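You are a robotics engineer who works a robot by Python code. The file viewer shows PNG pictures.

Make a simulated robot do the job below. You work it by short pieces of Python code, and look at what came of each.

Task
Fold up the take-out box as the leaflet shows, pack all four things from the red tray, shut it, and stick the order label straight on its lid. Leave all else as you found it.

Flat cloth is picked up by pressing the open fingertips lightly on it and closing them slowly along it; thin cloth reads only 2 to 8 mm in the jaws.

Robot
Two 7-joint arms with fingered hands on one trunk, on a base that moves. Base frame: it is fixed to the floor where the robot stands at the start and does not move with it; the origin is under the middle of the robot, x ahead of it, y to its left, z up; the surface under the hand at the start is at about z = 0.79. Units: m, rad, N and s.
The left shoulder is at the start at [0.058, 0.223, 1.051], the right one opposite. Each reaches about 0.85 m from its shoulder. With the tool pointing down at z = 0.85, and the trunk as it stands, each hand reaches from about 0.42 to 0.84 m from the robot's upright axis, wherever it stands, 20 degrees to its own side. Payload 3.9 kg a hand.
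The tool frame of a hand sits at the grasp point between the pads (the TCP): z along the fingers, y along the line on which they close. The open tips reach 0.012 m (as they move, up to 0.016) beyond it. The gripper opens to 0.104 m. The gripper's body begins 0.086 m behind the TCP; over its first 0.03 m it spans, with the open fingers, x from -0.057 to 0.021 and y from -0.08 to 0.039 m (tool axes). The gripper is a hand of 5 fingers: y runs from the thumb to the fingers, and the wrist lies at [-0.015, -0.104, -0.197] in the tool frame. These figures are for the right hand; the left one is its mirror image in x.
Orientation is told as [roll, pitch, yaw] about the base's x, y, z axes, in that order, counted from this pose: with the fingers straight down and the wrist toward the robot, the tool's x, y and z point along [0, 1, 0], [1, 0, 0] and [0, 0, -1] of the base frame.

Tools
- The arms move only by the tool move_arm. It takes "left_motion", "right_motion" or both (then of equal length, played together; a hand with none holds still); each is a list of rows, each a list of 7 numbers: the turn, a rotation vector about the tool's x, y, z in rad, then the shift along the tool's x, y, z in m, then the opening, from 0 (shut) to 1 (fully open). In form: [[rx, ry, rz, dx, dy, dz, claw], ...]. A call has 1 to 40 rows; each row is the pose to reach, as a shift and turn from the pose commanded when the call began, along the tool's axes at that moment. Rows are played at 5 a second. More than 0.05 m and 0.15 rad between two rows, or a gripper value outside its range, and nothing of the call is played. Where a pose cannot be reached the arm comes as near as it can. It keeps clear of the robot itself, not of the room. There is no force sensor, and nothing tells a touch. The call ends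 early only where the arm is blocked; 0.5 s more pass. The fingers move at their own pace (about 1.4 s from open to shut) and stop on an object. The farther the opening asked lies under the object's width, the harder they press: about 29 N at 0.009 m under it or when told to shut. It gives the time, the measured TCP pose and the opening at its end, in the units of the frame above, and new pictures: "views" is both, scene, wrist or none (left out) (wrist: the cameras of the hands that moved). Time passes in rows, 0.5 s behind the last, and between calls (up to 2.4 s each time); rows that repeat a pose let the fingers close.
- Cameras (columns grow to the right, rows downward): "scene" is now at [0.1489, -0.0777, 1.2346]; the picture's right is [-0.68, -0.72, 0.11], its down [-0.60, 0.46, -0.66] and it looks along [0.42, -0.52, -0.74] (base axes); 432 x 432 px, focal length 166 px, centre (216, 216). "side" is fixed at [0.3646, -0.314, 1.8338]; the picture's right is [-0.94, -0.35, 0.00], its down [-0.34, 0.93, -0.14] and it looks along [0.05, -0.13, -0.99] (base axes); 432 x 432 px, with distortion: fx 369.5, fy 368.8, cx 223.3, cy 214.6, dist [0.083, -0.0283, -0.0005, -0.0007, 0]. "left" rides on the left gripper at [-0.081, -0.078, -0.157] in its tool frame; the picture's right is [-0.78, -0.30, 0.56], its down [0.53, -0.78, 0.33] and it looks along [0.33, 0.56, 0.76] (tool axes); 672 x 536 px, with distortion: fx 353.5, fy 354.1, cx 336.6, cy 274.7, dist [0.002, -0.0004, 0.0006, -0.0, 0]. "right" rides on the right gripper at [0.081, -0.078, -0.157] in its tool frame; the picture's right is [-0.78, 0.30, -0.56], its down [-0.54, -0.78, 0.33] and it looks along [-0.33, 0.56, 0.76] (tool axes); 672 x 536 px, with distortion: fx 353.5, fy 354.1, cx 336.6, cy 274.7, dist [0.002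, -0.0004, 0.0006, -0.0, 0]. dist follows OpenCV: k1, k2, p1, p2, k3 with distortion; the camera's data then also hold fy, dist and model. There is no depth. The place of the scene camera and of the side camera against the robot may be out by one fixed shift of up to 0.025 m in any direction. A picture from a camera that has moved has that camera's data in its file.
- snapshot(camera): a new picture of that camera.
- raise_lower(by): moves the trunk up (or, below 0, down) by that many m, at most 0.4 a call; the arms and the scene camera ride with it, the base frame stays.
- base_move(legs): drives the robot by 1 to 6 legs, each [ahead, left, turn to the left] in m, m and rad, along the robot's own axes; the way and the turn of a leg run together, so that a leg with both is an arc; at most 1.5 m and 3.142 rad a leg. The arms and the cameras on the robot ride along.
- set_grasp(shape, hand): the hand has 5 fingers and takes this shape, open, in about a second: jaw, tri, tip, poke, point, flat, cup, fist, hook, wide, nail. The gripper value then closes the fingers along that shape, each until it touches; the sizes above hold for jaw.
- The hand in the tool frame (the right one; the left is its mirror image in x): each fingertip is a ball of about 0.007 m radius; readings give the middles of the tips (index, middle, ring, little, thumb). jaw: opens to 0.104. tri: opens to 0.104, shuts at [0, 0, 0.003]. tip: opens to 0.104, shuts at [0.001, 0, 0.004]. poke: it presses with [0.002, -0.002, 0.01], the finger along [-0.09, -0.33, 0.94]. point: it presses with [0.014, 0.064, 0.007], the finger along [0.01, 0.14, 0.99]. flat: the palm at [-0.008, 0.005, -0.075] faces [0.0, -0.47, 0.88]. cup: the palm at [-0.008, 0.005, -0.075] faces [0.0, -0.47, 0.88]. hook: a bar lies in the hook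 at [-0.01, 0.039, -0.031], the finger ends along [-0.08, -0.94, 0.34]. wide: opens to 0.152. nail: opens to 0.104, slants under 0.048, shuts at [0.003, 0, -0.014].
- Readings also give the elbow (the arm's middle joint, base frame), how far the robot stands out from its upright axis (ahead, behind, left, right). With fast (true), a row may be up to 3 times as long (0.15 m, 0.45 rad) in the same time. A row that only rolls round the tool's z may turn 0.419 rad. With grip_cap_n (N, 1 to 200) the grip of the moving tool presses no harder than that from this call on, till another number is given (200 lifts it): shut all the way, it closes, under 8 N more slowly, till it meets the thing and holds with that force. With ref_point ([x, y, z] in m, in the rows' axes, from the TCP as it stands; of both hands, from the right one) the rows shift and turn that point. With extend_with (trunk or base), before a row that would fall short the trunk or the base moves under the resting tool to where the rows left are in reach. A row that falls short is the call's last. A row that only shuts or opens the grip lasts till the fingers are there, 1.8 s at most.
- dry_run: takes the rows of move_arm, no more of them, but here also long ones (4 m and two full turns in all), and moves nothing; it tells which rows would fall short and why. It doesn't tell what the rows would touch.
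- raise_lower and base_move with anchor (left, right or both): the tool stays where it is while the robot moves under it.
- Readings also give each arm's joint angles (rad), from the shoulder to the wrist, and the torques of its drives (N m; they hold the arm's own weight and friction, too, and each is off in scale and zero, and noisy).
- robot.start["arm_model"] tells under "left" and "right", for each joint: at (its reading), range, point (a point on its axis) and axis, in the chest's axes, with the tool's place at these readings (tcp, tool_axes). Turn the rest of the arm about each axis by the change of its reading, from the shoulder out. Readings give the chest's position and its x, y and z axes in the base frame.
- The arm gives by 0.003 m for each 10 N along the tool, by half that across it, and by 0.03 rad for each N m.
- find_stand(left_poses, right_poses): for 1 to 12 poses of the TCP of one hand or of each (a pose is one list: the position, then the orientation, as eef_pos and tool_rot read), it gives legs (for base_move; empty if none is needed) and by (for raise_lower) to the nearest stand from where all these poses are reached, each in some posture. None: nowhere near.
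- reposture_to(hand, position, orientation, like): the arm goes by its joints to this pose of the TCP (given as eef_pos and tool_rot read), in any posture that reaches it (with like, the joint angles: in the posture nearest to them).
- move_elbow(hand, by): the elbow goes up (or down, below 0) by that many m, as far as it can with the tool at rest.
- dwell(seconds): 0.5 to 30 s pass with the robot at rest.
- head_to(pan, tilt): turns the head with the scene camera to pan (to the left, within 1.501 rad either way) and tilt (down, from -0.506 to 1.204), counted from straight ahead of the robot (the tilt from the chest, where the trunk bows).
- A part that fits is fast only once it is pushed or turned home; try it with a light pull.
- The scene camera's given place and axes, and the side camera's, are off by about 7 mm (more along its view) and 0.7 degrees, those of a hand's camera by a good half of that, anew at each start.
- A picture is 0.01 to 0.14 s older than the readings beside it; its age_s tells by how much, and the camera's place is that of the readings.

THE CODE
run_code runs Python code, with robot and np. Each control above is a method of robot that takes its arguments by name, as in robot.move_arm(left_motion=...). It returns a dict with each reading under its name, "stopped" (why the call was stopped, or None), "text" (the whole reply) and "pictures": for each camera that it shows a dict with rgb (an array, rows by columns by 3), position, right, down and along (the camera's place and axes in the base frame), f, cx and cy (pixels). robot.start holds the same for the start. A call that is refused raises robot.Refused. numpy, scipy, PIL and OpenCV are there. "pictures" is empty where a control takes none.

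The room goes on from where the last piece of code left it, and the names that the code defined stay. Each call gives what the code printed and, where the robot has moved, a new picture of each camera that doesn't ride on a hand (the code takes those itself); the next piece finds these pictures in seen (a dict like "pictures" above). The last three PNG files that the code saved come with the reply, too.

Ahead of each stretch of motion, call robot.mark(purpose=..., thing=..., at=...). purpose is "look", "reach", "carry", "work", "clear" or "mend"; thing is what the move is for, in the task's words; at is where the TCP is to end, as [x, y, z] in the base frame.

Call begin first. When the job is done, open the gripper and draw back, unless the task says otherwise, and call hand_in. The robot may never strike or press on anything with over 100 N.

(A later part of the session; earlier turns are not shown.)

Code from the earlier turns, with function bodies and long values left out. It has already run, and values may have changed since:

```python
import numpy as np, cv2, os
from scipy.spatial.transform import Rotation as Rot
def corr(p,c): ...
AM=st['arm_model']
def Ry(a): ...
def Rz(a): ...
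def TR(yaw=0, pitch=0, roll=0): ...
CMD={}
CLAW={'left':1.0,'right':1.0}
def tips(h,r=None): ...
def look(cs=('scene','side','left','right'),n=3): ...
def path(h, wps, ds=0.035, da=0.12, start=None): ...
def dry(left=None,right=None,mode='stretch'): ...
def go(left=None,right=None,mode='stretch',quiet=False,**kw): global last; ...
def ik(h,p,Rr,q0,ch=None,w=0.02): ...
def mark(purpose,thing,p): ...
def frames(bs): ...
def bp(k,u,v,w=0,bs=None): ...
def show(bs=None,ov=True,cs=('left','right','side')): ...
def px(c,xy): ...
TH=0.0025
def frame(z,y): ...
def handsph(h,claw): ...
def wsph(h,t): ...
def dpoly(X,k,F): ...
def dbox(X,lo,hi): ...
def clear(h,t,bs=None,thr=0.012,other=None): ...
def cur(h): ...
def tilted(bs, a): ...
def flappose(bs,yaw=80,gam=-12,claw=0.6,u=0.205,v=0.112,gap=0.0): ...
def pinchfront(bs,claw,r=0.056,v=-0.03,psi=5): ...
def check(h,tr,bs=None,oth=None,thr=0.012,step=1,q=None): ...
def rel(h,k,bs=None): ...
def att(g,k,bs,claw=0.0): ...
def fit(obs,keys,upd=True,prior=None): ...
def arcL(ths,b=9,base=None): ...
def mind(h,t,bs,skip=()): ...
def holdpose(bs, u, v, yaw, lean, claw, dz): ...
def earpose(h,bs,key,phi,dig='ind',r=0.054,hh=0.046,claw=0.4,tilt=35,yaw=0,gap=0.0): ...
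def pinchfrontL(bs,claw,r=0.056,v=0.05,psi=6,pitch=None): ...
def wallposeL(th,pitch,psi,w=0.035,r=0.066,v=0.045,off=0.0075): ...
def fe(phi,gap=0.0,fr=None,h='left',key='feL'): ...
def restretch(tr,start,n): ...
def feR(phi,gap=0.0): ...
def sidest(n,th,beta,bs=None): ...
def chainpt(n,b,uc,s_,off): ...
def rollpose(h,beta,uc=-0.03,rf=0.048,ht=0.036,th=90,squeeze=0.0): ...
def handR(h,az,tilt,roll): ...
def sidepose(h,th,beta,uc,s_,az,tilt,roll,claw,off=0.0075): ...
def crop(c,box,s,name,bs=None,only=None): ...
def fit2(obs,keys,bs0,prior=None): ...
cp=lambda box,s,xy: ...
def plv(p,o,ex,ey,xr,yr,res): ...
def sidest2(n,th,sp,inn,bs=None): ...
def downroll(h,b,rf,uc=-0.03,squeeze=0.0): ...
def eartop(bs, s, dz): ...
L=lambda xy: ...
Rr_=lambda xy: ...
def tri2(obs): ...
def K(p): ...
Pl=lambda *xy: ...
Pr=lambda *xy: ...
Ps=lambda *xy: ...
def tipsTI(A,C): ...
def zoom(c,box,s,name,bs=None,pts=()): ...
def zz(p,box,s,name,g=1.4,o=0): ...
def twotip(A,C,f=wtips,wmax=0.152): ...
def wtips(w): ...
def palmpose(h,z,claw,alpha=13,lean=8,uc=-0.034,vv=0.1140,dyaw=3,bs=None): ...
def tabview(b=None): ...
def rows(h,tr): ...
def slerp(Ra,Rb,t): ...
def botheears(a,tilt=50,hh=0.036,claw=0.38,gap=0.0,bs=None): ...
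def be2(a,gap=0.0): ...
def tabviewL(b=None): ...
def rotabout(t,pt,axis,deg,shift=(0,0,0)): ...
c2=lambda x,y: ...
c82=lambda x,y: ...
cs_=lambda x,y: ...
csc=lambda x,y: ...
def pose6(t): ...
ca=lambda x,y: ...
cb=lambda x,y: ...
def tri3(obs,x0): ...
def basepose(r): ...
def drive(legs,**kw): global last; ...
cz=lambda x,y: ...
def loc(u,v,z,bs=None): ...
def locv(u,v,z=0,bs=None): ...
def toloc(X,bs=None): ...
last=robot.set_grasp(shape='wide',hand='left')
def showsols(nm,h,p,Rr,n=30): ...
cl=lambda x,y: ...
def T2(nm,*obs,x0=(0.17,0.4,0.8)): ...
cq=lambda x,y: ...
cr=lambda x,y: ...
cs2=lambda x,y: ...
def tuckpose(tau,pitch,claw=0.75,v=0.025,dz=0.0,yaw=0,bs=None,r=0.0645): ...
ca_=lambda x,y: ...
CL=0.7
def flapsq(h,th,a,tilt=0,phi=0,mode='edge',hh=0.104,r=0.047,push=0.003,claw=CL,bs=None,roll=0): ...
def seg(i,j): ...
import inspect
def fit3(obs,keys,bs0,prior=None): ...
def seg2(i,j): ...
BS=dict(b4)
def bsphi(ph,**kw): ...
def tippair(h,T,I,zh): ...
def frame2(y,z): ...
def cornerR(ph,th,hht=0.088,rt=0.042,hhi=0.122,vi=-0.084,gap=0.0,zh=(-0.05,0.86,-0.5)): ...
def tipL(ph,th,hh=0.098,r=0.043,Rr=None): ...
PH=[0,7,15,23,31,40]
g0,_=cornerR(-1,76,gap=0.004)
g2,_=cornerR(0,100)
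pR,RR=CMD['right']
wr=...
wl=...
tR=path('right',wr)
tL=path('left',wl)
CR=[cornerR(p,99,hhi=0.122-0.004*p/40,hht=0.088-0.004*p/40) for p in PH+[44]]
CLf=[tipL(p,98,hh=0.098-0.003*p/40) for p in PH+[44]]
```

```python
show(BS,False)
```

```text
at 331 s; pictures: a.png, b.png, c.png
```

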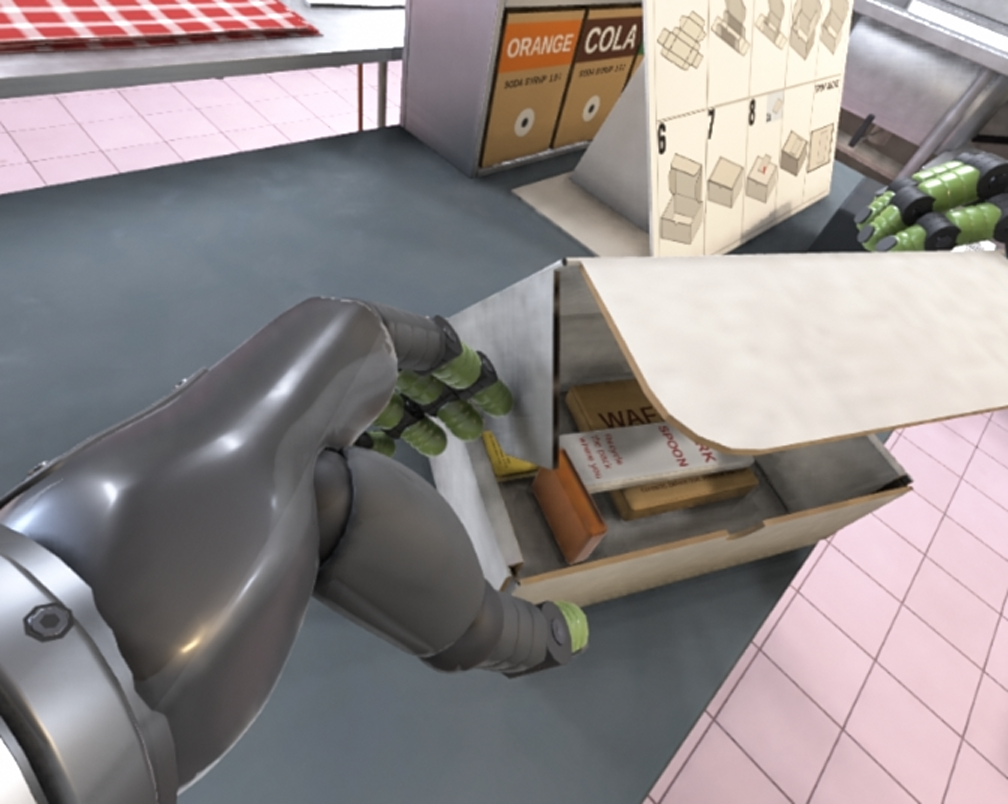

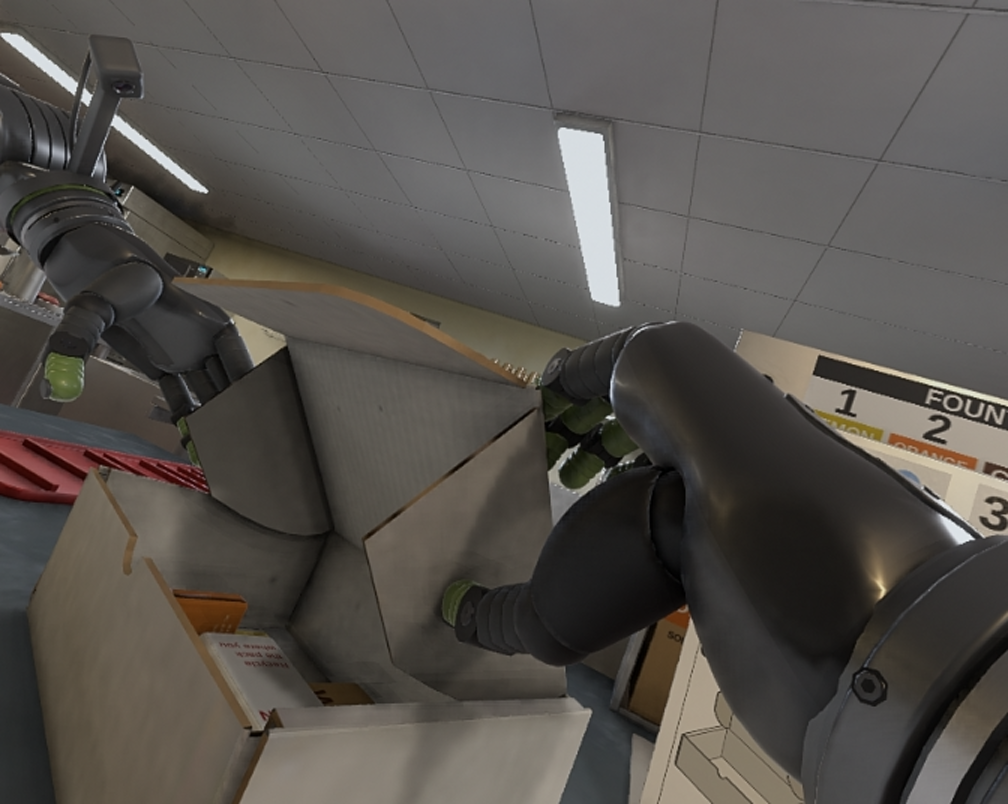

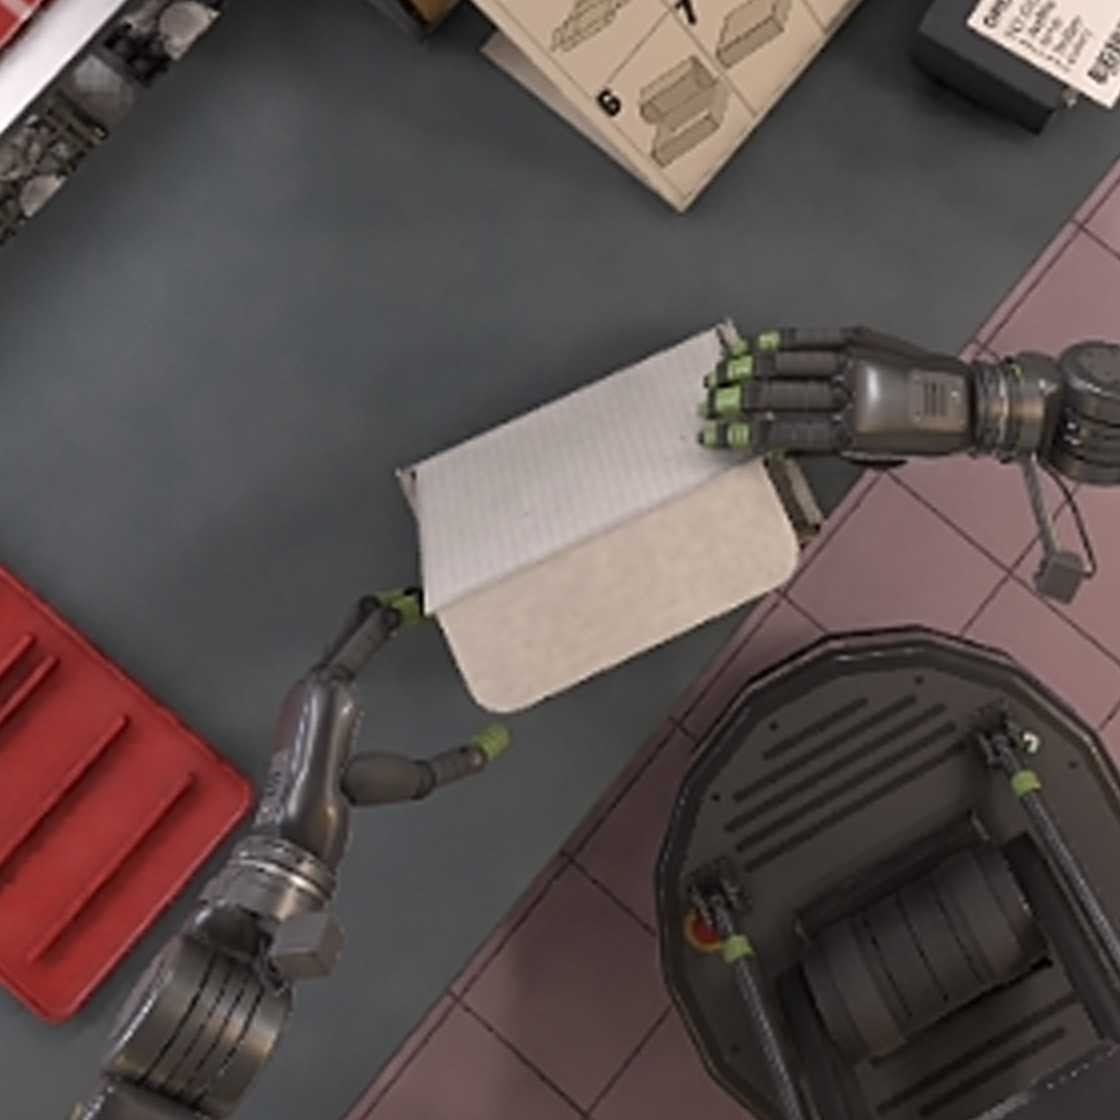

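```python
obs=[('left','lid',(0.2955,0.1074,-TH),Pl(563,259)),('left','flL',(0.265,0.1755,-TH/2),Pl(556,468)),('left','front',(-0.1515,-0.1153,-TH),Pl(913,488)),('left','front',(-0.1515,-0.0095,-TH),Pl(764,524)),
('left','tuck',(0.367,0.084,-TH/2),Pl(756,452)),
('right','lid',(0.1525,0.1074,0),Pr(333,531)),('right','lid',(0.2955,-0.1074,-TH/2),Pr(540,387)),('right','flL',(0.265,0.1755,0),Pr(190,420)),('right','flR',(0.265,-0.1755,-TH/2),Pr(365,540)),('right','flR',(0.2157,-0.1755,-TH/2),Pr(392,664)),
('right','front',(-0.1515,0.1153,-TH),Pr(90,473)),('right','front',(-0.1515,-0.1153,-TH/2),Pr(248,729)),('right','soR',(0.0753,-0.1965,-TH),Pr(589,711)),('right','base',(0.072,0.110,0),Pr(289,627)),
('side','lid',(0.2955,0.1074,-TH),Ps(426,614)),('side','soR',(0.0753,-0.1965,-TH),Ps(730,319)),('side','soL',(0.0753,0.1965,-TH),Ps(396,470)),('side','tuck',(0.367,0.084,-TH),Ps(512,711)),('side','tuck',(0.367,-0.084,-TH),Ps(782,584))]
b5=fit2(obs,['u','v','yaw','lid','flL','flR','back','front','tuck'],bsphi(42,flL=98,flR=98),prior={'back':(88,1.5)})
show(b5,True); print('phi',b5['lid']+b5['back']-90)
for h in ['left','right']:
    Rl,tl=frames(b5)['lid']; print(h,np.round((tips(h)-tl)@Rl-[0.1525,0,0],4))
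print(toloc(bp('lid',0.1525,0,-0.0005,b5),b5),toloc(bp('front',-0.1515,0,0,b5),b5))
```

```text
{'u': -0.0046, 'v': -0.02, 'yaw': -25.2, 'lid': 41.0, 'flL': 96.0, 'flR': 103.0, 'back': 90.0, 'front': 89.1, 'tuck': 50.6} res [-0.7 -1.4  1.6  0.9 -1.8 -0.1 -2.2  0.6 -2.1 -2.3  0.7 -1.2  0.7  1.2 -4.3 -0.9 -2.5  1.4 -0.7  0.6 -1.2 -4.5  0.3  1.3  3.8  0.5 -4.3  3.6  0.5 -1.4  1.1 -0.6  1.   0.1  1.2 -0.5  0.9 -0.9  1.4]
phi 41.04273334857464
left [[0.0884 0.116  0.0406]
 [0.0786 0.1266 0.0495]
 [0.0706 0.1403 0.0561]
 [0.0675 0.1612 0.0552]
 [0.1421 0.1199 0.1109]]
right [[ 0.1181 -0.0773 -0.009 ]
 [ 0.1058 -0.0843 -0.0177]
 [ 0.0973 -0.0956 -0.0294]
 [ 0.0932 -0.1107 -0.0399]
 [ 0.082  -0.1036  0.0432]]
[0.07393957 0.         0.87019998] [-0.07472479 -0.          0.86919822]
at 331 s; pictures: a.png, b.png, c.png
```

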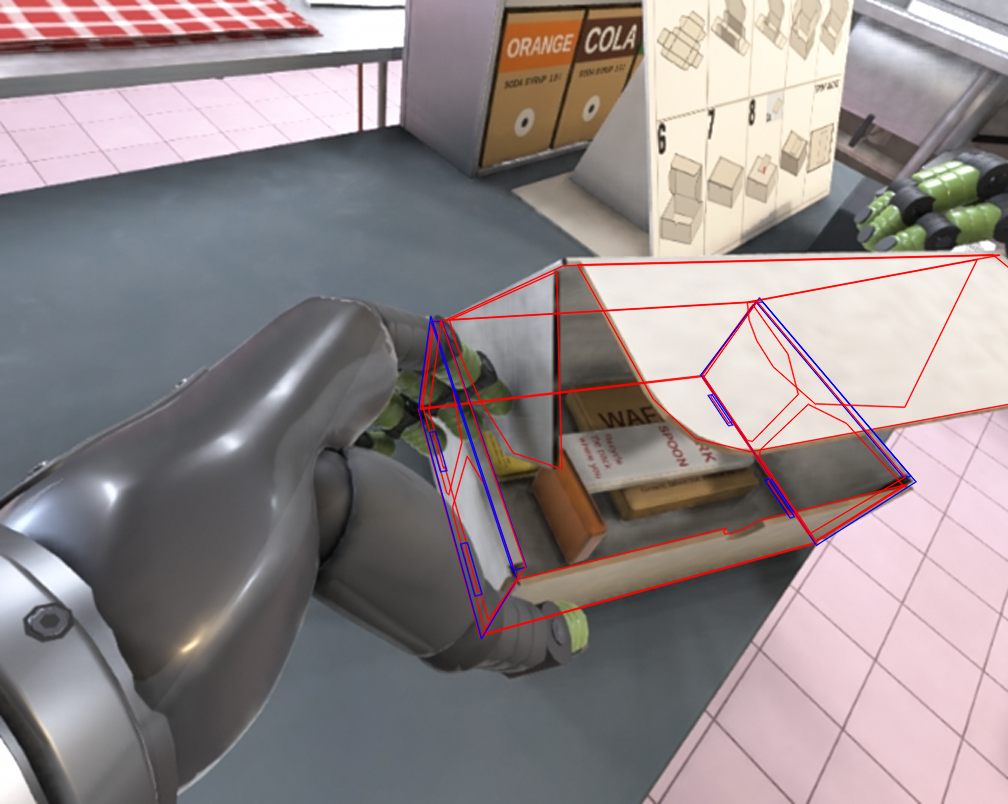

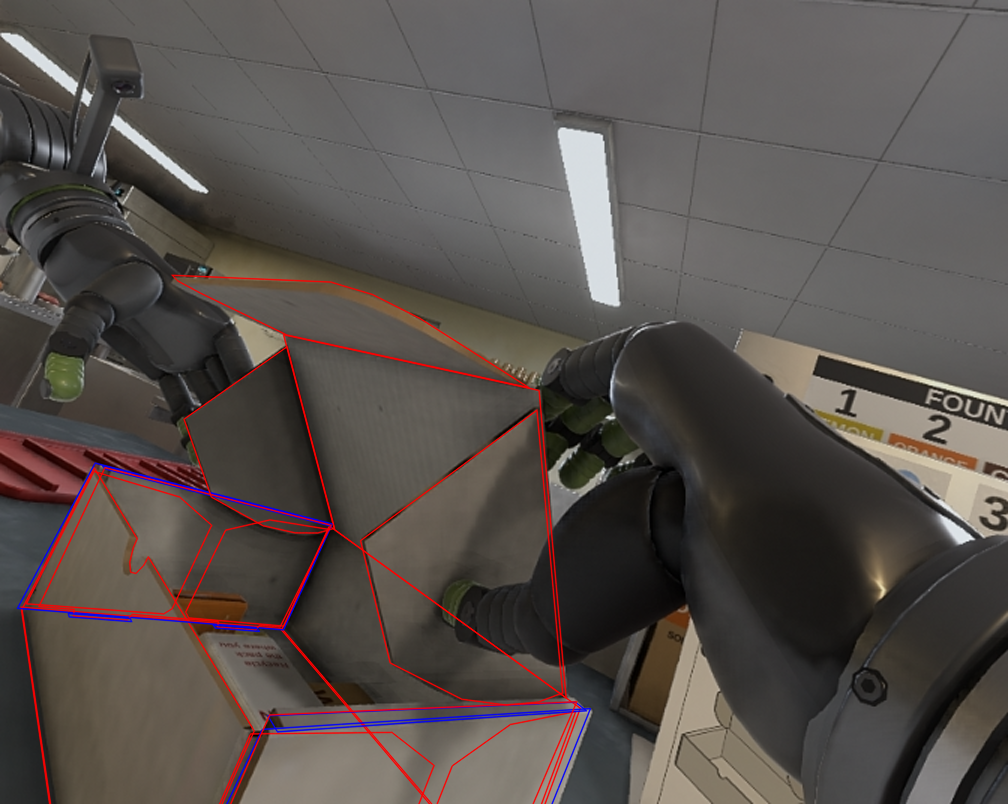

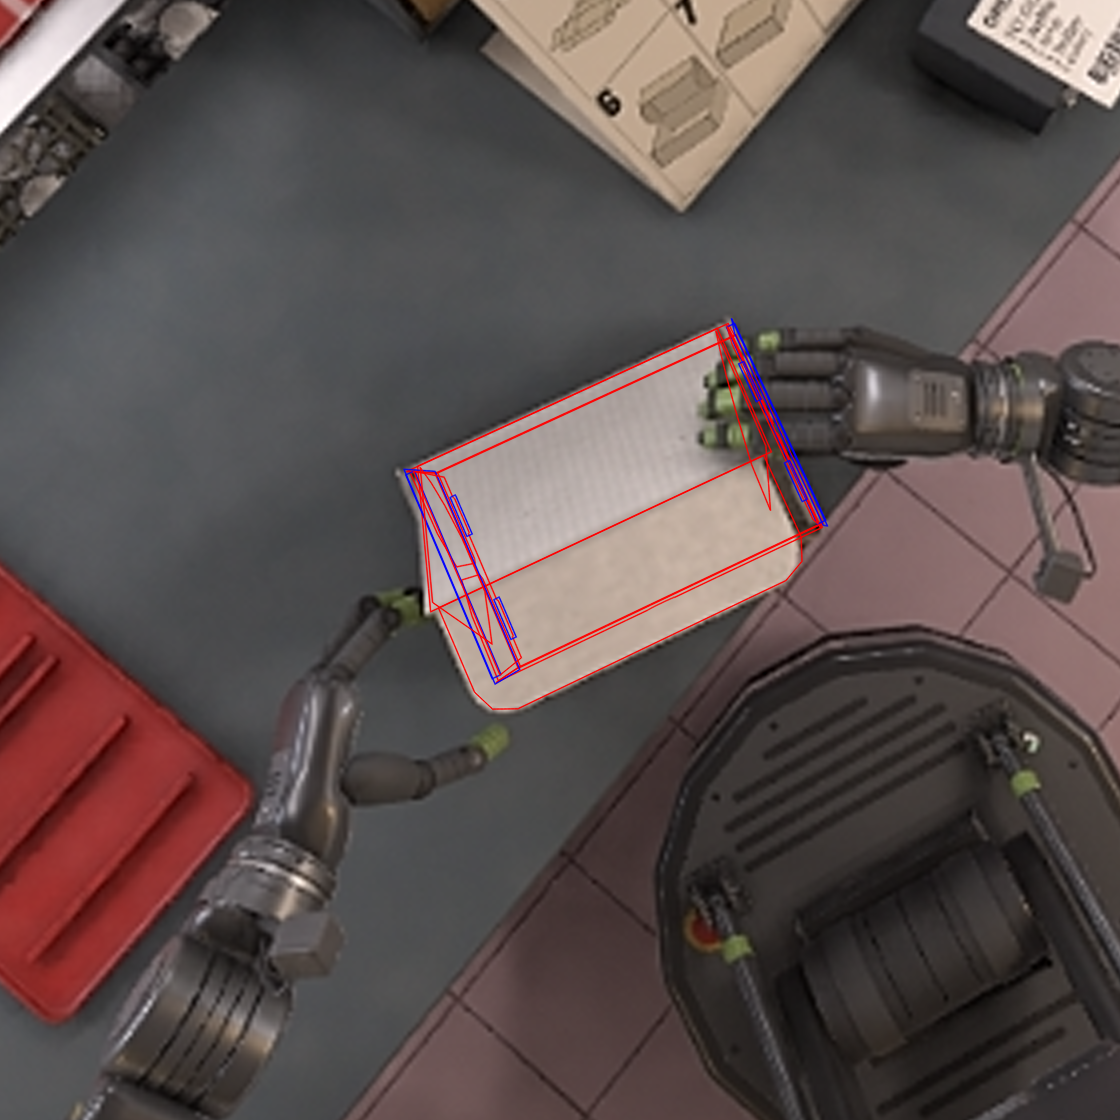

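```python
BS=dict(b5,flL=90,flR=90)
VT=-0.035
def thumbT(ph,ta,pitch,claw,r=0.046,v=VT,yaw=0,gap=0.0):
    b=bsphi(ph,tuck=ta); Rr=Rz(b['yaw'])@TR(yaw,pitch); T=bp('tuck',0.296+r,v,-TH-0.0075-gap,b)
    return (T-Rr@np.array([0,-(0.052*claw+0.008),0.003]),Rr,claw),b
def pinchT(ph,ta,r=0.045,hh=0.108,v=VT,gap=0.0,gt=0.0):
    b=bsphi(ph,tuck=ta); T=bp('tuck',0.296+r,v,-TH-0.0075-gt,b); I=bp('lid',0.1525+hh,v-0.006,-TH-0.007-gap,b)
    return tippair('left',T,I,locv(0.4,0,-0.9)),b
ST=[thumbT(42,51,18,0.62,gap=0.012),thumbT(42,53,18,0.62),thumbT(44,66,18,0.62),thumbT(46,80,18,0.6),pinchT(50,93,gap=0.003),pinchT(54,103),pinchT(57,108),pinchT(62,108),pinchT(66,107,r=0.043)]
for a,b in ST: print(np.round(toloc(a[0]),3),'z',np.round(a[1][:,2]@Rz(BS['yaw']),2),round(a[2],2),'tip',np.round(toloc(bp('tuck',0.367,0,-TH,b)),4))
check('left',[a for a,b in ST],[b for a,b in ST],cur('right') if False else (*CMD['right'],0.5),thr=0.01)
for i in (0,3,6,8): showsols(str(i),'left',*ST[i][0][:2])
```

```text
[-0.032 -0.035  1.011] z [ 0.31  0.   -0.95] 0.62 tip [-0.0931  0.      0.9751]
[-0.031 -0.035  0.998] z [ 0.31  0.   -0.95] 0.62 tip [-0.093   0.      0.9726]
[-0.035 -0.035  0.982] z [ 0.31  0.   -0.95] 0.62 tip [-0.0931 -0.      0.951 ]
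[-0.036 -0.035  0.965] z [ 0.31  0.   -0.95] 0.6 tip [-0.0879 -0.      0.9298]
[-0.036 -0.035  0.944] z [ 0.24  0.01 -0.97] 0.54 tip [-0.0803  0.      0.9069]
[-0.039 -0.035  0.932] z [ 0.38  0.   -0.93] 0.48 tip [-0.0717 -0.      0.89  ]
[-0.041 -0.035  0.925] z [ 0.47 -0.01 -0.88] 0.46 tip [-0.0667  0.      0.8803]
[-0.045 -0.035  0.915] z [ 0.55 -0.02 -0.84] 0.46 tip [-0.0671 -0.      0.868 ]
[-0.048 -0.035  0.908] z [ 0.58 -0.02 -0.82] 0.45 tip [-0.0678 -0.      0.8583]
  1 [-0.048 -0.038  0.998]  tuck:thT 1
  2 [-0.051 -0.037  0.982]  tuck:thT 1
  3 [-0.052 -0.036  0.965]  tuck:thT 1
  4 [-0.052 -0.036  0.944]  lid:indT 3,midT 3,ringT 5; tuck:thT 1
  5 [-0.055 -0.035  0.932]  lid:indT 0,midT 0,ringT 2; tuck:thT 1
  6 [-0.056 -0.034  0.925]  lid:indT 0,midT 0,ringT 1,litT 10; tuck:thT 1
  7 [-0.06  -0.032  0.915]  lid:indT 0,midT 0,ringT 1,litT 10; tuck:thT 1
  8 [-0.063 -0.031  0.908]  lid:indT 0,midT 0,ringT 1,litT 10; tuck:thT 1
  q end [ 1.55  0.12 -2.07  2.16  0.13 -1.87  2.11]
0
  q6 1 n 4 best margin 0.39 [ 1.9   0.23 -1.78  2.13 -2.34  1.6  -1.23] elbow [-0.02  0.29  1.24]
  q6 -1 n 10 best margin 0.38 [ 2.35  0.03 -2.16  2.13  1.   -1.18  2.24] elbow [-0.1   0.25  1.37]
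3
  q6 1 n 5 best margin 0.38 [ 1.83  0.2  -1.88  2.13 -2.44  1.59 -1.15] elbow [-0.02  0.28  1.22]
  q6 -1 n 11 best margin 0.38 [ 2.12  0.06 -2.12  2.13  0.84 -1.35  2.24] elbow [-0.06  0.25  1.3 ]
6
  q6 1 n 6 best margin 0.12 [ 0.66  0.15 -1.15  2.16  2.74  1.73 -2.14] elbow [-0.14  0.31  0.89]
  q6 -1 n 10 best margin 0.28 [ 0.65  0.14 -1.14  2.16 -0.41 -1.72  0.99] elbow [-0.15  0.31  0.89]
8
  q6 1 n 4 best margin 0.30 [ 0.6   0.21 -1.25  2.16  2.56  1.62 -2.04] elbow [-0.15  0.33  0.88]
  q6 -1 n 12 best margin 0.36 [ 0.34  0.09 -1.03  2.16 -0.71 -1.44  0.86] elbow [-0.23  0.33  0.85]
at 331 s; pictures: none, as the robot has not moved
```

```python
print(np.round(AM['left']['range'],2))
from scipy.optimize import brentq
def pinchT2(ph,ta,pitch,yaw,lean,r=0.045,v=VT,gap=0.0,gt=0.0,claw=None):
    b=bsphi(ph,tuck=ta); Rr=Rz(b['yaw'])@TR(yaw,pitch)@Ry(lean); T=bp('tuck',0.296+r,v,-TH-0.0075-gt,b); Rl,tl=frames(b)['lid']
    def mk(c): return (T-Rr@np.array([0,-(0.052*c+0.008),0.003]),Rr,c)
    def dd(c):
        X,rr,N=wsph('left',mk(c)); m=np.isin(N,['indT','midT','ringT','litT']); Y=(X[m]-tl)@Rl
        d=-Y[:,2]-TH-rr[m]; i=d.argmin(); return d[i]-gap,Y[i]-[0.1525,0,0],N[m][i]
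    c=claw if claw is not None else brentq(lambda c:dd(c)[0],0.05,1.4)
    return mk(c),b,dd(c)
q0=np.array(last['left_joint angles'])
for yaw,lean in [(0,0),(-20,0),(-30,0),(-20,15),(-20,-15),(0,20),(0,-20),(-35,15),(-35,-15)]:
    q=q0.copy(); out=[]
    for ph,ta,pit in [(42,51,20),(54,103,24),(66,107,34)]:
        a,b,d=pinchT2(ph,ta,pit,yaw,lean,claw=0.6 if ta<60 else None)
        q,e1,e2=ik('left',a[0],a[1],q); out.append((np.round(q,2).tolist(),round(e1,3),round(a[2],2),np.round(d[1][:2],3).tolist(),d[2]))
    print(yaw,lean,'z',np.round(a[1][:,2]@Rz(BS['yaw']),2)); [print('   ',*o) for o in out]
```

```text
[[-1.15  2.97]
 [-0.4   2.57]
 [-2.57  2.57]
 [ 0.03  2.51]
 [-2.86  2.86]
 [-2.01  2.01]
 [-3.    3.  ]]
0 0 z [ 0.56  0.   -0.83]
    [1.72, 0.24, -1.68, 2.14, 0.64, -1.73, 1.82] 0.0 0.6 [0.149, -0.024] midT
    [1.6, 0.2, -1.86, 2.15, 0.4, -1.75, 1.95] 0.0 0.47 [0.11, -0.024] midT
    [1.53, 0.13, -2.03, 2.15, 0.14, -1.87, 2.06] 0.0 0.48 [0.104, -0.024] midT
-20 0 z [ 0.53 -0.19 -0.83]
    [1.67, 0.4, -1.64, 2.2, 0.58, -1.39, 1.53] 0.0 0.6 [0.154, -0.066] indT
    [1.51, 0.4, -1.78, 2.22, 0.25, -1.39, 1.63] 0.0 0.51 [0.113, -0.062] indT
    [1.39, 0.41, -1.91, 2.23, -0.13, -1.44, 1.73] 0.0 0.51 [0.108, -0.06] indT
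-30 0 z [ 0.48 -0.28 -0.83]
    [1.66, 0.47, -1.63, 2.2, 0.6, -1.19, 1.38] 0.0 0.6 [0.158, -0.077] indT
    [1.47, 0.49, -1.73, 2.21, 0.26, -1.17, 1.46] 0.0 0.55 [0.116, -0.073] indT
    [1.3, 0.53, -1.8, 2.23, -0.16, -1.16, 1.56] 0.0 0.53 [0.112, -0.069] indT
-20 15 z [ 0.6   0.06 -0.8 ]
    [1.77, 0.21, -1.73, 2.14, 0.62, -1.62, 1.53] 0.0 0.6 [0.153, -0.065] indT
    [1.64, 0.18, -1.91, 2.15, 0.36, -1.65, 1.67] 0.0 0.52 [0.111, -0.062] indT
    [1.56, 0.14, -2.07, 2.16, 0.07, -1.76, 1.81] 0.0 0.51 [0.106, -0.06] indT
-20 -15 z [ 0.42 -0.43 -0.8 ]
    [1.55, 0.57, -1.56, 2.21, 0.57, -1.1, 1.51] 0.0 0.6 [0.155, -0.065] indT
    [1.34, 0.59, -1.63, 2.22, 0.22, -1.06, 1.58] 0.0 0.5 [0.115, -0.061] indT
    [1.15, 0.62, -1.67, 2.22, -0.2, -1.02, 1.67] 0.0 0.5 [0.101, -0.045] midT
0 20 z [ 0.53  0.34 -0.78]
    [1.84, 0.0, -1.79, 1.95, 0.84, -1.91, 1.76] 0.0 0.6 [0.148, -0.04] indT
    [1.72, -0.06, -1.95, 1.95, 0.68, -1.93, 1.92] 0.0 0.48 [0.108, -0.04] indT
    [1.7, -0.18, -2.14, 1.94, 0.6, -2.01, 2.14] 0.0 0.49 [0.102, -0.04] indT
0 -20 z [ 0.53 -0.34 -0.78]
    [1.5, 0.49, -1.54, 2.27, 0.43, -1.45, 1.82] 0.0 0.6 [0.144, -0.008] ringT
    [1.35, 0.49, -1.69, 2.26, 0.11, -1.43, 1.89] 0.0 0.51 [0.103, -0.008] ringT
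    [1.25, 0.47, -1.83, 2.24, -0.25, -1.47, 1.96] 0.0 0.52 [0.097, -0.008] ringT
-35 15 z [ 0.59 -0.1  -0.8 ]
    [1.73, 0.34, -1.71, 2.2, 0.56, -1.38, 1.33] 0.0 0.6 [0.159, -0.082] indT
    [1.57, 0.34, -1.85, 2.2, 0.24, -1.38, 1.43] 0.0 0.58 [0.116, -0.08] indT
    [1.44, 0.36, -1.96, 2.22, -0.14, -1.43, 1.56] 0.0 0.56 [0.112, -0.075] indT
-35 -15 z [ 0.29 -0.52 -0.8 ]
    [1.59, 0.63, -1.6, 2.13, 0.76, -0.77, 1.23] 0.0 0.6 [0.162, -0.081] indT
    [1.34, 0.65, -1.6, 2.13, 0.42, -0.71, 1.28] 0.0 0.56 [0.119, -0.078] indT
    [1.05, 0.7, -1.49, 2.15, 0.02, -0.61, 1.34] 0.0 0.53 [0.116, -0.073] indT
at 331 s; pictures: none, as the robot has not moved
```

```python
VT=-0.025; YW,LN=-15,-12
def PT(ph,ta,pit,**k): return pinchT2(ph,ta,pit,YW,LN,v=VT,**k)
S1=[PT(41,51,22,claw=0.55,gt=0.02,r=0.047),PT(41,52,22,claw=0.55,r=0.047),PT(43,66,22,claw=0.55,r=0.047),PT(46,80,22,claw=0.55,r=0.046)]
pL,RL_=CMD['left']; a0=S1[0][0]
Rm=RL_@Rot.from_rotvec(0.4*Rot.from_matrix(RL_.T@a0[1]).as_rotvec()).as_matrix()
wl=[(pL+locv(-0.002,0.022,0.018),RL_,CL,2),(loc(-0.052,0.125,1.0),Rm,0.62,3),(loc(-0.04,0.05,1.03),None,None,0)]
Rm2=RL_@Rot.from_rotvec(0.75*Rot.from_matrix(RL_.T@a0[1]).as_rotvec()).as_matrix()
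wl[2]=(loc(-0.04,0.055,1.033),Rm2,0.57,2)
wl+=[(*a0,2),(*S1[1][0],1),(*S1[2][0],2),(*S1[3][0],2)]
tL=path('left',wl)
pR,RR=CMD['right']; c=CLAW['right']; I=pR+RR@np.array([0.006,0.052*c+0.007,0.0035]); T=pR+RR@np.array([0,-0.052*c-0.008,0.003])
rel_=tippair('right',T+locv(0,-0.02,0.002),I,RR[:,2]); print(rel_[2])
tR=path('right',[(*rel_,2)]); tR=tR+[tR[-1]]*(len(tL)-2)
print(len(tL)); check('left',tL,[BS]*(len(tL)-4)+[bsphi(42,tuck=59),S1[2][1],bsphi(44.5,tuck=73),S1[3][1]],tR,thr=0.02); check('right',tR[:2],BS,thr=0.012)
dry(tL,tR)
```

```text
0.5770799469972315
14
  0 [-0.003  0.127  0.915]  flL:indT 11
  2 [0.001 0.13  0.949]  lid:indT 19; flL:indT 15
  3 [0.001 0.123 0.975]  lid:indT 8,ind2 20; tuck:indT 14; flL:indT 10,midT 20
  5 [-0.008  0.081  1.016]  tuck:thT 19
  9 [-0.051 -0.034  1.002]  tuck:thT -1,th2 17
  10 [-0.053 -0.034  0.994]  tuck:thT 0,th2 18
  11 [-0.054 -0.033  0.985]  lid:indT 17,midT 18; tuck:thT 1,indT 18,th2 19,midT 20
  12 [-0.055 -0.033  0.976]  lid:indT 14,midT 16,ringT 19; tuck:thT 0,indT 16,midT 19,th2 19
  13 [-0.055 -0.033  0.967]  lid:indT 11,midT 12,ringT 15; tuck:thT 1,indT 15,th2 18,midT 19
  q end [ 1.47  0.55 -1.62  2.27  0.36 -1.26  1.63]
  0 [-0.049 -0.108  0.933]  lid:indT -3,ind2 3,ind1 6,midT 8; tuck:ind1 9,ind2 9; flR:thT -3,ind1 11,th2 12
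  1 [-0.051 -0.112  0.934]  lid:indT -3,ind2 3,ind1 8,midT 8; tuck:ind1 10,ind2 10; flR:thT 7
  q end [ 0.91  1.08 -1.27  1.87  0.11  0.38  1.03]
14 rows: every row is in reach
left fingertips at the last pose, as now bent (base frame): [[0.446, -0.3, 0.982], [0.461, -0.293, 0.978], [0.476, -0.285, 0.978], [0.491, -0.274, 0.989], [0.411, -0.227, 0.948]]
right fingertips at the last pose, as now bent (base frame): [[0.427, -0.325, 0.958], [0.433, -0.34, 0.958], [0.437, -0.357, 0.96], [0.436, -0.374, 0.969], [0.389, -0.345, 0.906]]
at 331 s; pictures: scene, side
```

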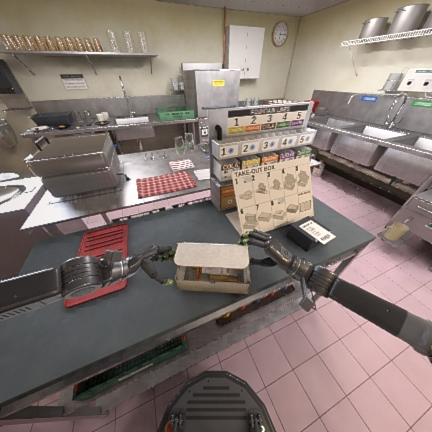

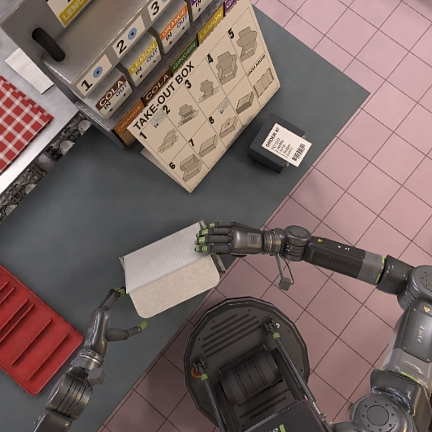

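```python
wl[0]=(pL+locv(-0.002,0.026,0.018),RL_,CL,2); wl[1]=(loc(-0.052,0.135,1.003),Rm,0.62,3)
tL=path('left',wl); tR=path('right',[(*rel_,2)]); tR=tR+[tR[-1]]*(len(tL)-2)
mark('work','tuck flap of the lid',S1[3][0][0])
go(tL,tR)
look(n=1); look(n=3)
show(S1[3][1],True)
```

```text
t 335.6 stopped None
left pos [-0.0553 -0.0328  0.9682] err [-0.3 -0.2  1.2] rot err [0.2 0.2 0.2] w 0.0577 elbow [-0.01  0.39  1.12] 
    q [1.522, 0.546, -1.637, 2.279, 0.396, -1.26, 1.649] tau [12.82, -0.07, 5.48, 0.85, -1.14, -0.35, -0.25]
right pos [-0.0523 -0.1127  0.9342] err [-1.  -0.2  0.1] rot err [ 0.  -0.1 -0.1] w 0.0619 elbow [-0.48 -0.37  1.05] 
    q [0.932, 1.089, -1.276, 1.894, 0.105, 0.37, 1.054] tau [10.76, 6.6, 6.18, 2.01, 0.41, 0.77, -0.01]
Traceback (most recent call last):
  File "code216", line 5, in <module>
    look(n=1); look(n=3)
    ~~~~^^^^^
  File "code11", line 7, in look
    P[c]=cal(c,shot(c,n))
         ~~~^^^^^^^^^^^^^
  File "code11", line 2, in cal
    def cal(c,p): return corr(p,CAL[c])
                         ~~~~^^^^^^^^^^
  File "code6", line 9, in corr
    q=dict(p); M=Rm(p); M2=Rot.from_rotvec(c[3:]).as_matrix()@M
                 ~~^^^
TypeError: 'numpy.ndarray' object is not callable
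at 336 s; pictures: scene, side
```

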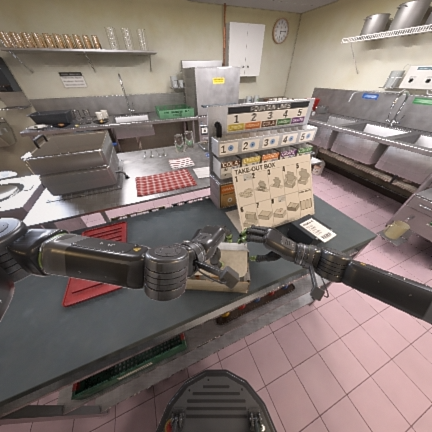

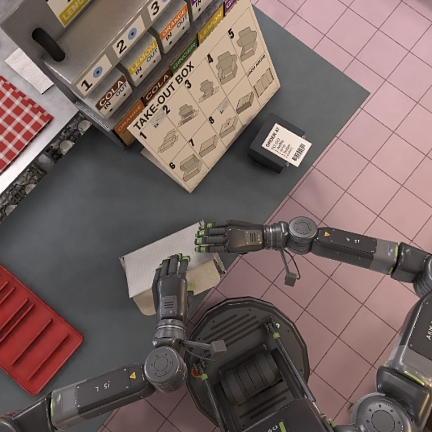

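```python
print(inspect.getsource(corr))
import linecache, re, types
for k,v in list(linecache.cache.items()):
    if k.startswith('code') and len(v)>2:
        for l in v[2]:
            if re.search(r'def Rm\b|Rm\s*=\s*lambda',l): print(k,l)
# any other helper names overwritten?
names=set()
for k,v in list(linecache.cache.items()):
    if k.startswith('code') and len(v)>2:
        for l in v[2]:
            m=re.match(r'def (\w+)',l) or re.match(r'(\w+)\s*=\s*lambda',l)
            if m: names.add(m.group(1))
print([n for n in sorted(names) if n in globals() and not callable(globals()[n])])
```

```text
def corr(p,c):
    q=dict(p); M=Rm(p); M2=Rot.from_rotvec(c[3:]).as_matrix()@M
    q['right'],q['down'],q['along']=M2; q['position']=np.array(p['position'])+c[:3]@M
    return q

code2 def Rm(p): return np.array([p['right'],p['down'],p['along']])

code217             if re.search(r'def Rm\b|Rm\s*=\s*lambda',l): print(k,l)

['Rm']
at 336 s; pictures: none, as the robot has not moved
```

```python
def Rm(p): return np.array([p['right'],p['down'],p['along']])
look(n=1); look(n=3)
show(S1[3][1],True)
```

```text
at 336 s; pictures: a.png, b.png, c.png
```

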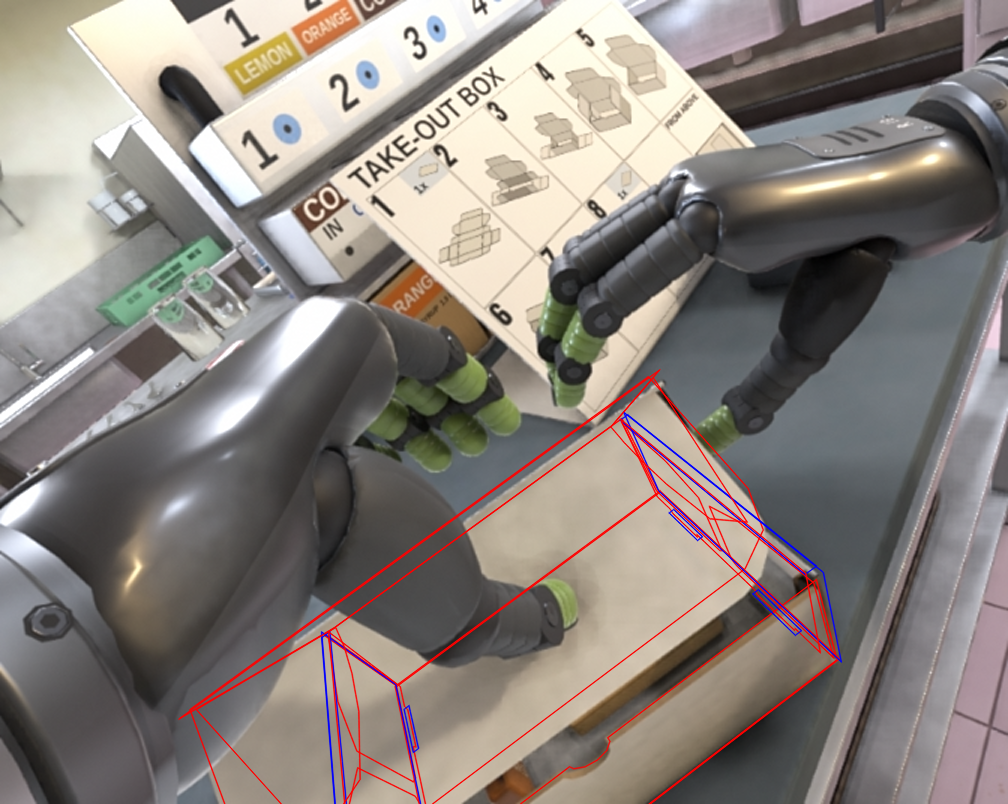

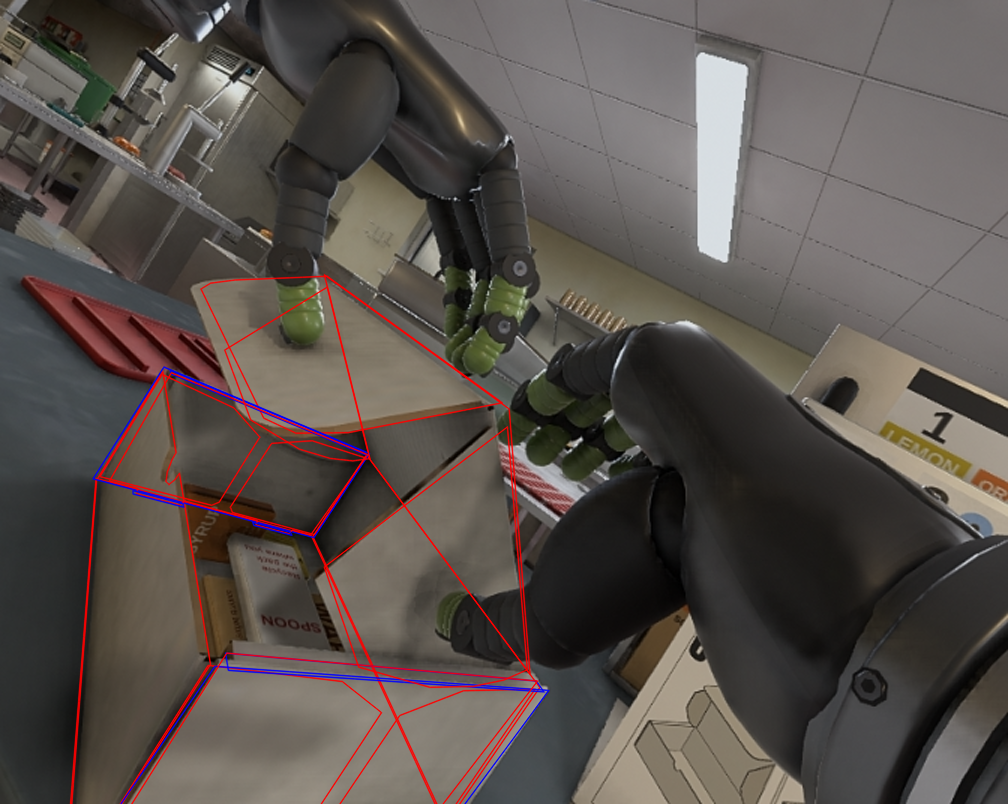

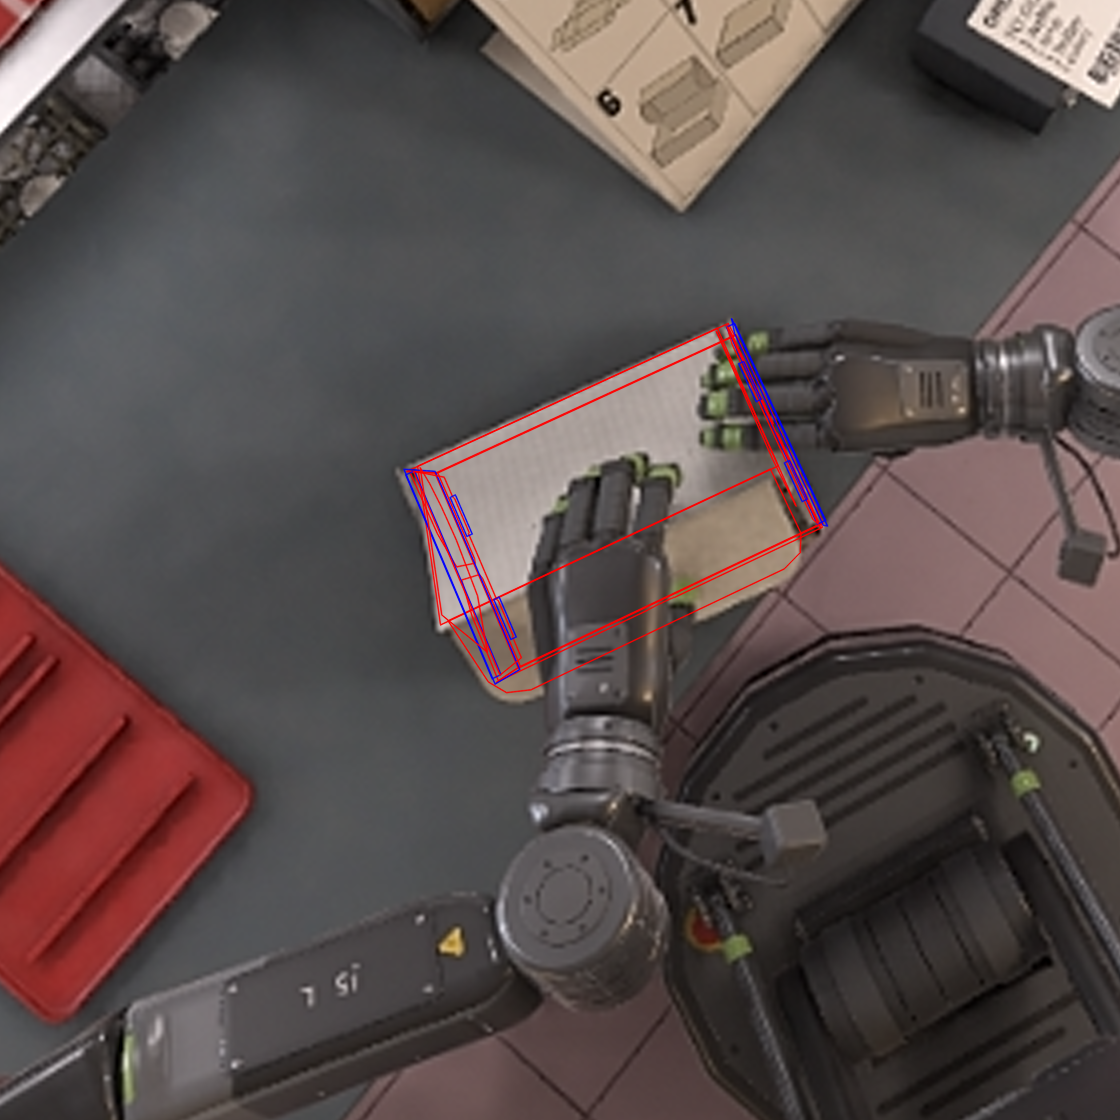

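```python
obs=[('left','lid',(0.2955,-0.1074,-TH),Pl(665,383)),('left','front',(-0.1515,-0.1153,-TH),Pl(818,587)),('left','tuck',(0.367,-0.084,-TH),Pl(750,587)),
('right','lid',(0.2955,-0.1074,-TH/2),Pr(494,403)),('right','flR',(0.265,-0.1755,-TH/2),Pr(314,577)),('right','front',(-0.1515,-0.1153,-TH/2),Pr(208,658)),('right','front',(-0.1515,0.1153,-TH),Pr(163,374)),('right','soR',(0.0753,-0.1965,-TH),Pr(545,688)),('right','tuck',(0.367,0.084,-TH),Pr(192,297)),
('side','lid',(0.2955,0.1074,-TH),Ps(437,630)),('side','soR',(0.0753,-0.1965,-TH),Ps(730,319)),('side','soL',(0.0753,0.1965,-TH),Ps(396,470)),('side','tuck',(0.367,0.084,-TH),Ps(518,700))]
b6=fit2(obs,['u','v','yaw','lid','flR','tuck'],bsphi(48,tuck=73)); print(b6['lid']+b6['back']-90)
Rt,tt=frames(b6)['tuck']; print('thumb on tuck',np.round((tips('left')[4]-tt)@Rt-[0.296,0,0],4))
bstop=tippair('right',loc(0.034,-0.137,0.826),loc(0.0765+0.007,-0.062,0.846),locv(-0.02,0.36,-0.93))
pR,RR=CMD['right']
def part(Ra,Rb,t): return Ra@Rot.from_rotvec(t*Rot.from_matrix(Ra.T@Rb).as_rotvec()).as_matrix()
wr=[(pR+locv(0.035,-0.018,0.008),part(RR,bstop[1],0.25),0.68,2),(bstop[0]+locv(0.012,-0.01,0.06),part(RR,bstop[1],0.8),bstop[2],4),(bstop[0]+locv(0.010,-0.002,0.008),bstop[1],bstop[2],2),(*bstop,1)]
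tR=path('right',wr); print(len(tR),bstop[2])
check('right',tR,b6,(*CMD['left'],0.55),thr=0.015)
S2=[PT(50,88,22,gap=0.004,r=0.046),PT(53,100,24,gap=0.001),PT(56,108,27),PT(58,110,29)]
for a,b,d in S2: print(np.round(toloc(a[0]),3),round(a[2],2),np.round(d[1],3),d[2],'tip',np.round(toloc(bp('tuck',0.367,0,-TH,b)),4))
tL=path('left',[(*a,2) for a,b,d in S2])
check('left',[a for a,b,d in S2],[b for a,b,d in S2],bstop,thr=0.012)
```

```text
{'u': -0.0031, 'v': -0.0184, 'yaw': -25.6, 'lid': 48.3, 'flR': 89.7, 'tuck': 81.5} res [-3.5 -2.2 -1.2  0.2 -1.6  0.5 -0.2  5.  -2.   0.9 -2.6 -0.9 -1.9 -3.6  3.   2.5 -0.4 -1.   0.3 -0.7  0.6 -0.4  0.2 -0.1  2.8 -2. ]
48.29519780549967
thumb on tuck [ 0.0397 -0.0276 -0.0157]
9 0.7390902947493706
  6 [ 0.015 -0.148  0.873]  back:indT 15; lid:indT 14
  7 [ 0.016 -0.144  0.847]  back:indT 10,ind2 13; lid:ind2 15,indT 15; soR:th2 14,thT 14
  8 [ 0.008 -0.138  0.839]  back:indT 0,ind2 3,ind1 10,midT 14; lid:ind2 5,ind1 9,indT 9; soR:thT 12,th2 13
  q end [ 1.78  0.67 -2.31  1.56 -0.15  0.25  1.99]
[-0.044 -0.032  0.95 ] 0.52 [ 0.126 -0.047 -0.013] indT tip [-0.085  0.     0.911]
[-0.041 -0.032  0.937] 0.49 [ 0.117 -0.046 -0.011] indT tip [-0.0747 -0.      0.8942]
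[-0.04  -0.032  0.927] 0.47 [ 0.111 -0.046 -0.009] indT tip [-0.0665  0.      0.8827]
[-0.04  -0.031  0.923] 0.47 [ 0.11  -0.045 -0.01 ] indT tip [-0.0645  0.      0.8772]
  0 [-0.058 -0.031  0.95 ]  lid:indT 4,midT 5,ringT 8; tuck:thT 1
  1 [-0.055 -0.031  0.937]  lid:indT 1,midT 2,ringT 4; tuck:thT 1
  2 [-0.054 -0.032  0.927]  lid:indT 0,midT 0,ringT 3; tuck:thT 1
  3 [-0.054 -0.031  0.923]  lid:indT 0,midT 0,ringT 3,litT 12; tuck:thT 1
  q end [ 1.36  0.56 -1.74  2.27  0.02 -1.24  1.72]
at 336 s; pictures: none, as the robot has not moved
```

```python
hl=(*CMD['left'],CLAW['left'])
tL=[hl]*8+path('left',[(*a,2) for a,b,d in S2[:3]]); tR2=tR+[tR[-1]]*(len(tL)-len(tR))
mark('work','tuck flap of the lid',S2[2][0][0])
go(tL,tR2)
look(n=1); look(n=3)
show(S2[2][1],True)
```

```text
t 339.0 stopped None
left pos [-0.0548 -0.0316  0.9286] err [-0.9  0.1  1.3] rot err [ 0.3  0.1 -0.1] w 0.0448 elbow [-0.01  0.4   1.08] 
    q [1.372, 0.559, -1.721, 2.264, 0.093, -1.232, 1.698] tau [12.28, 0.76, 5.2, 1.58, -1.33, -0.36, -0.21]
right pos [ 0.009  -0.1401  0.8403] err [ 1.2 -1.8  1.8] rot err [ 0.2 -0.1 -0.7] w 0.0765 elbow [-0.32 -0.34  1.18] 
    q [1.758, 0.667, -2.29, 1.553, -0.175, 0.236, 2.005] tau [14.43, -2.21, 4.67, 0.39, 0.07, 1.22, -0.05]
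at 339 s; pictures: scene, side, a.png, b.png, c.png
```

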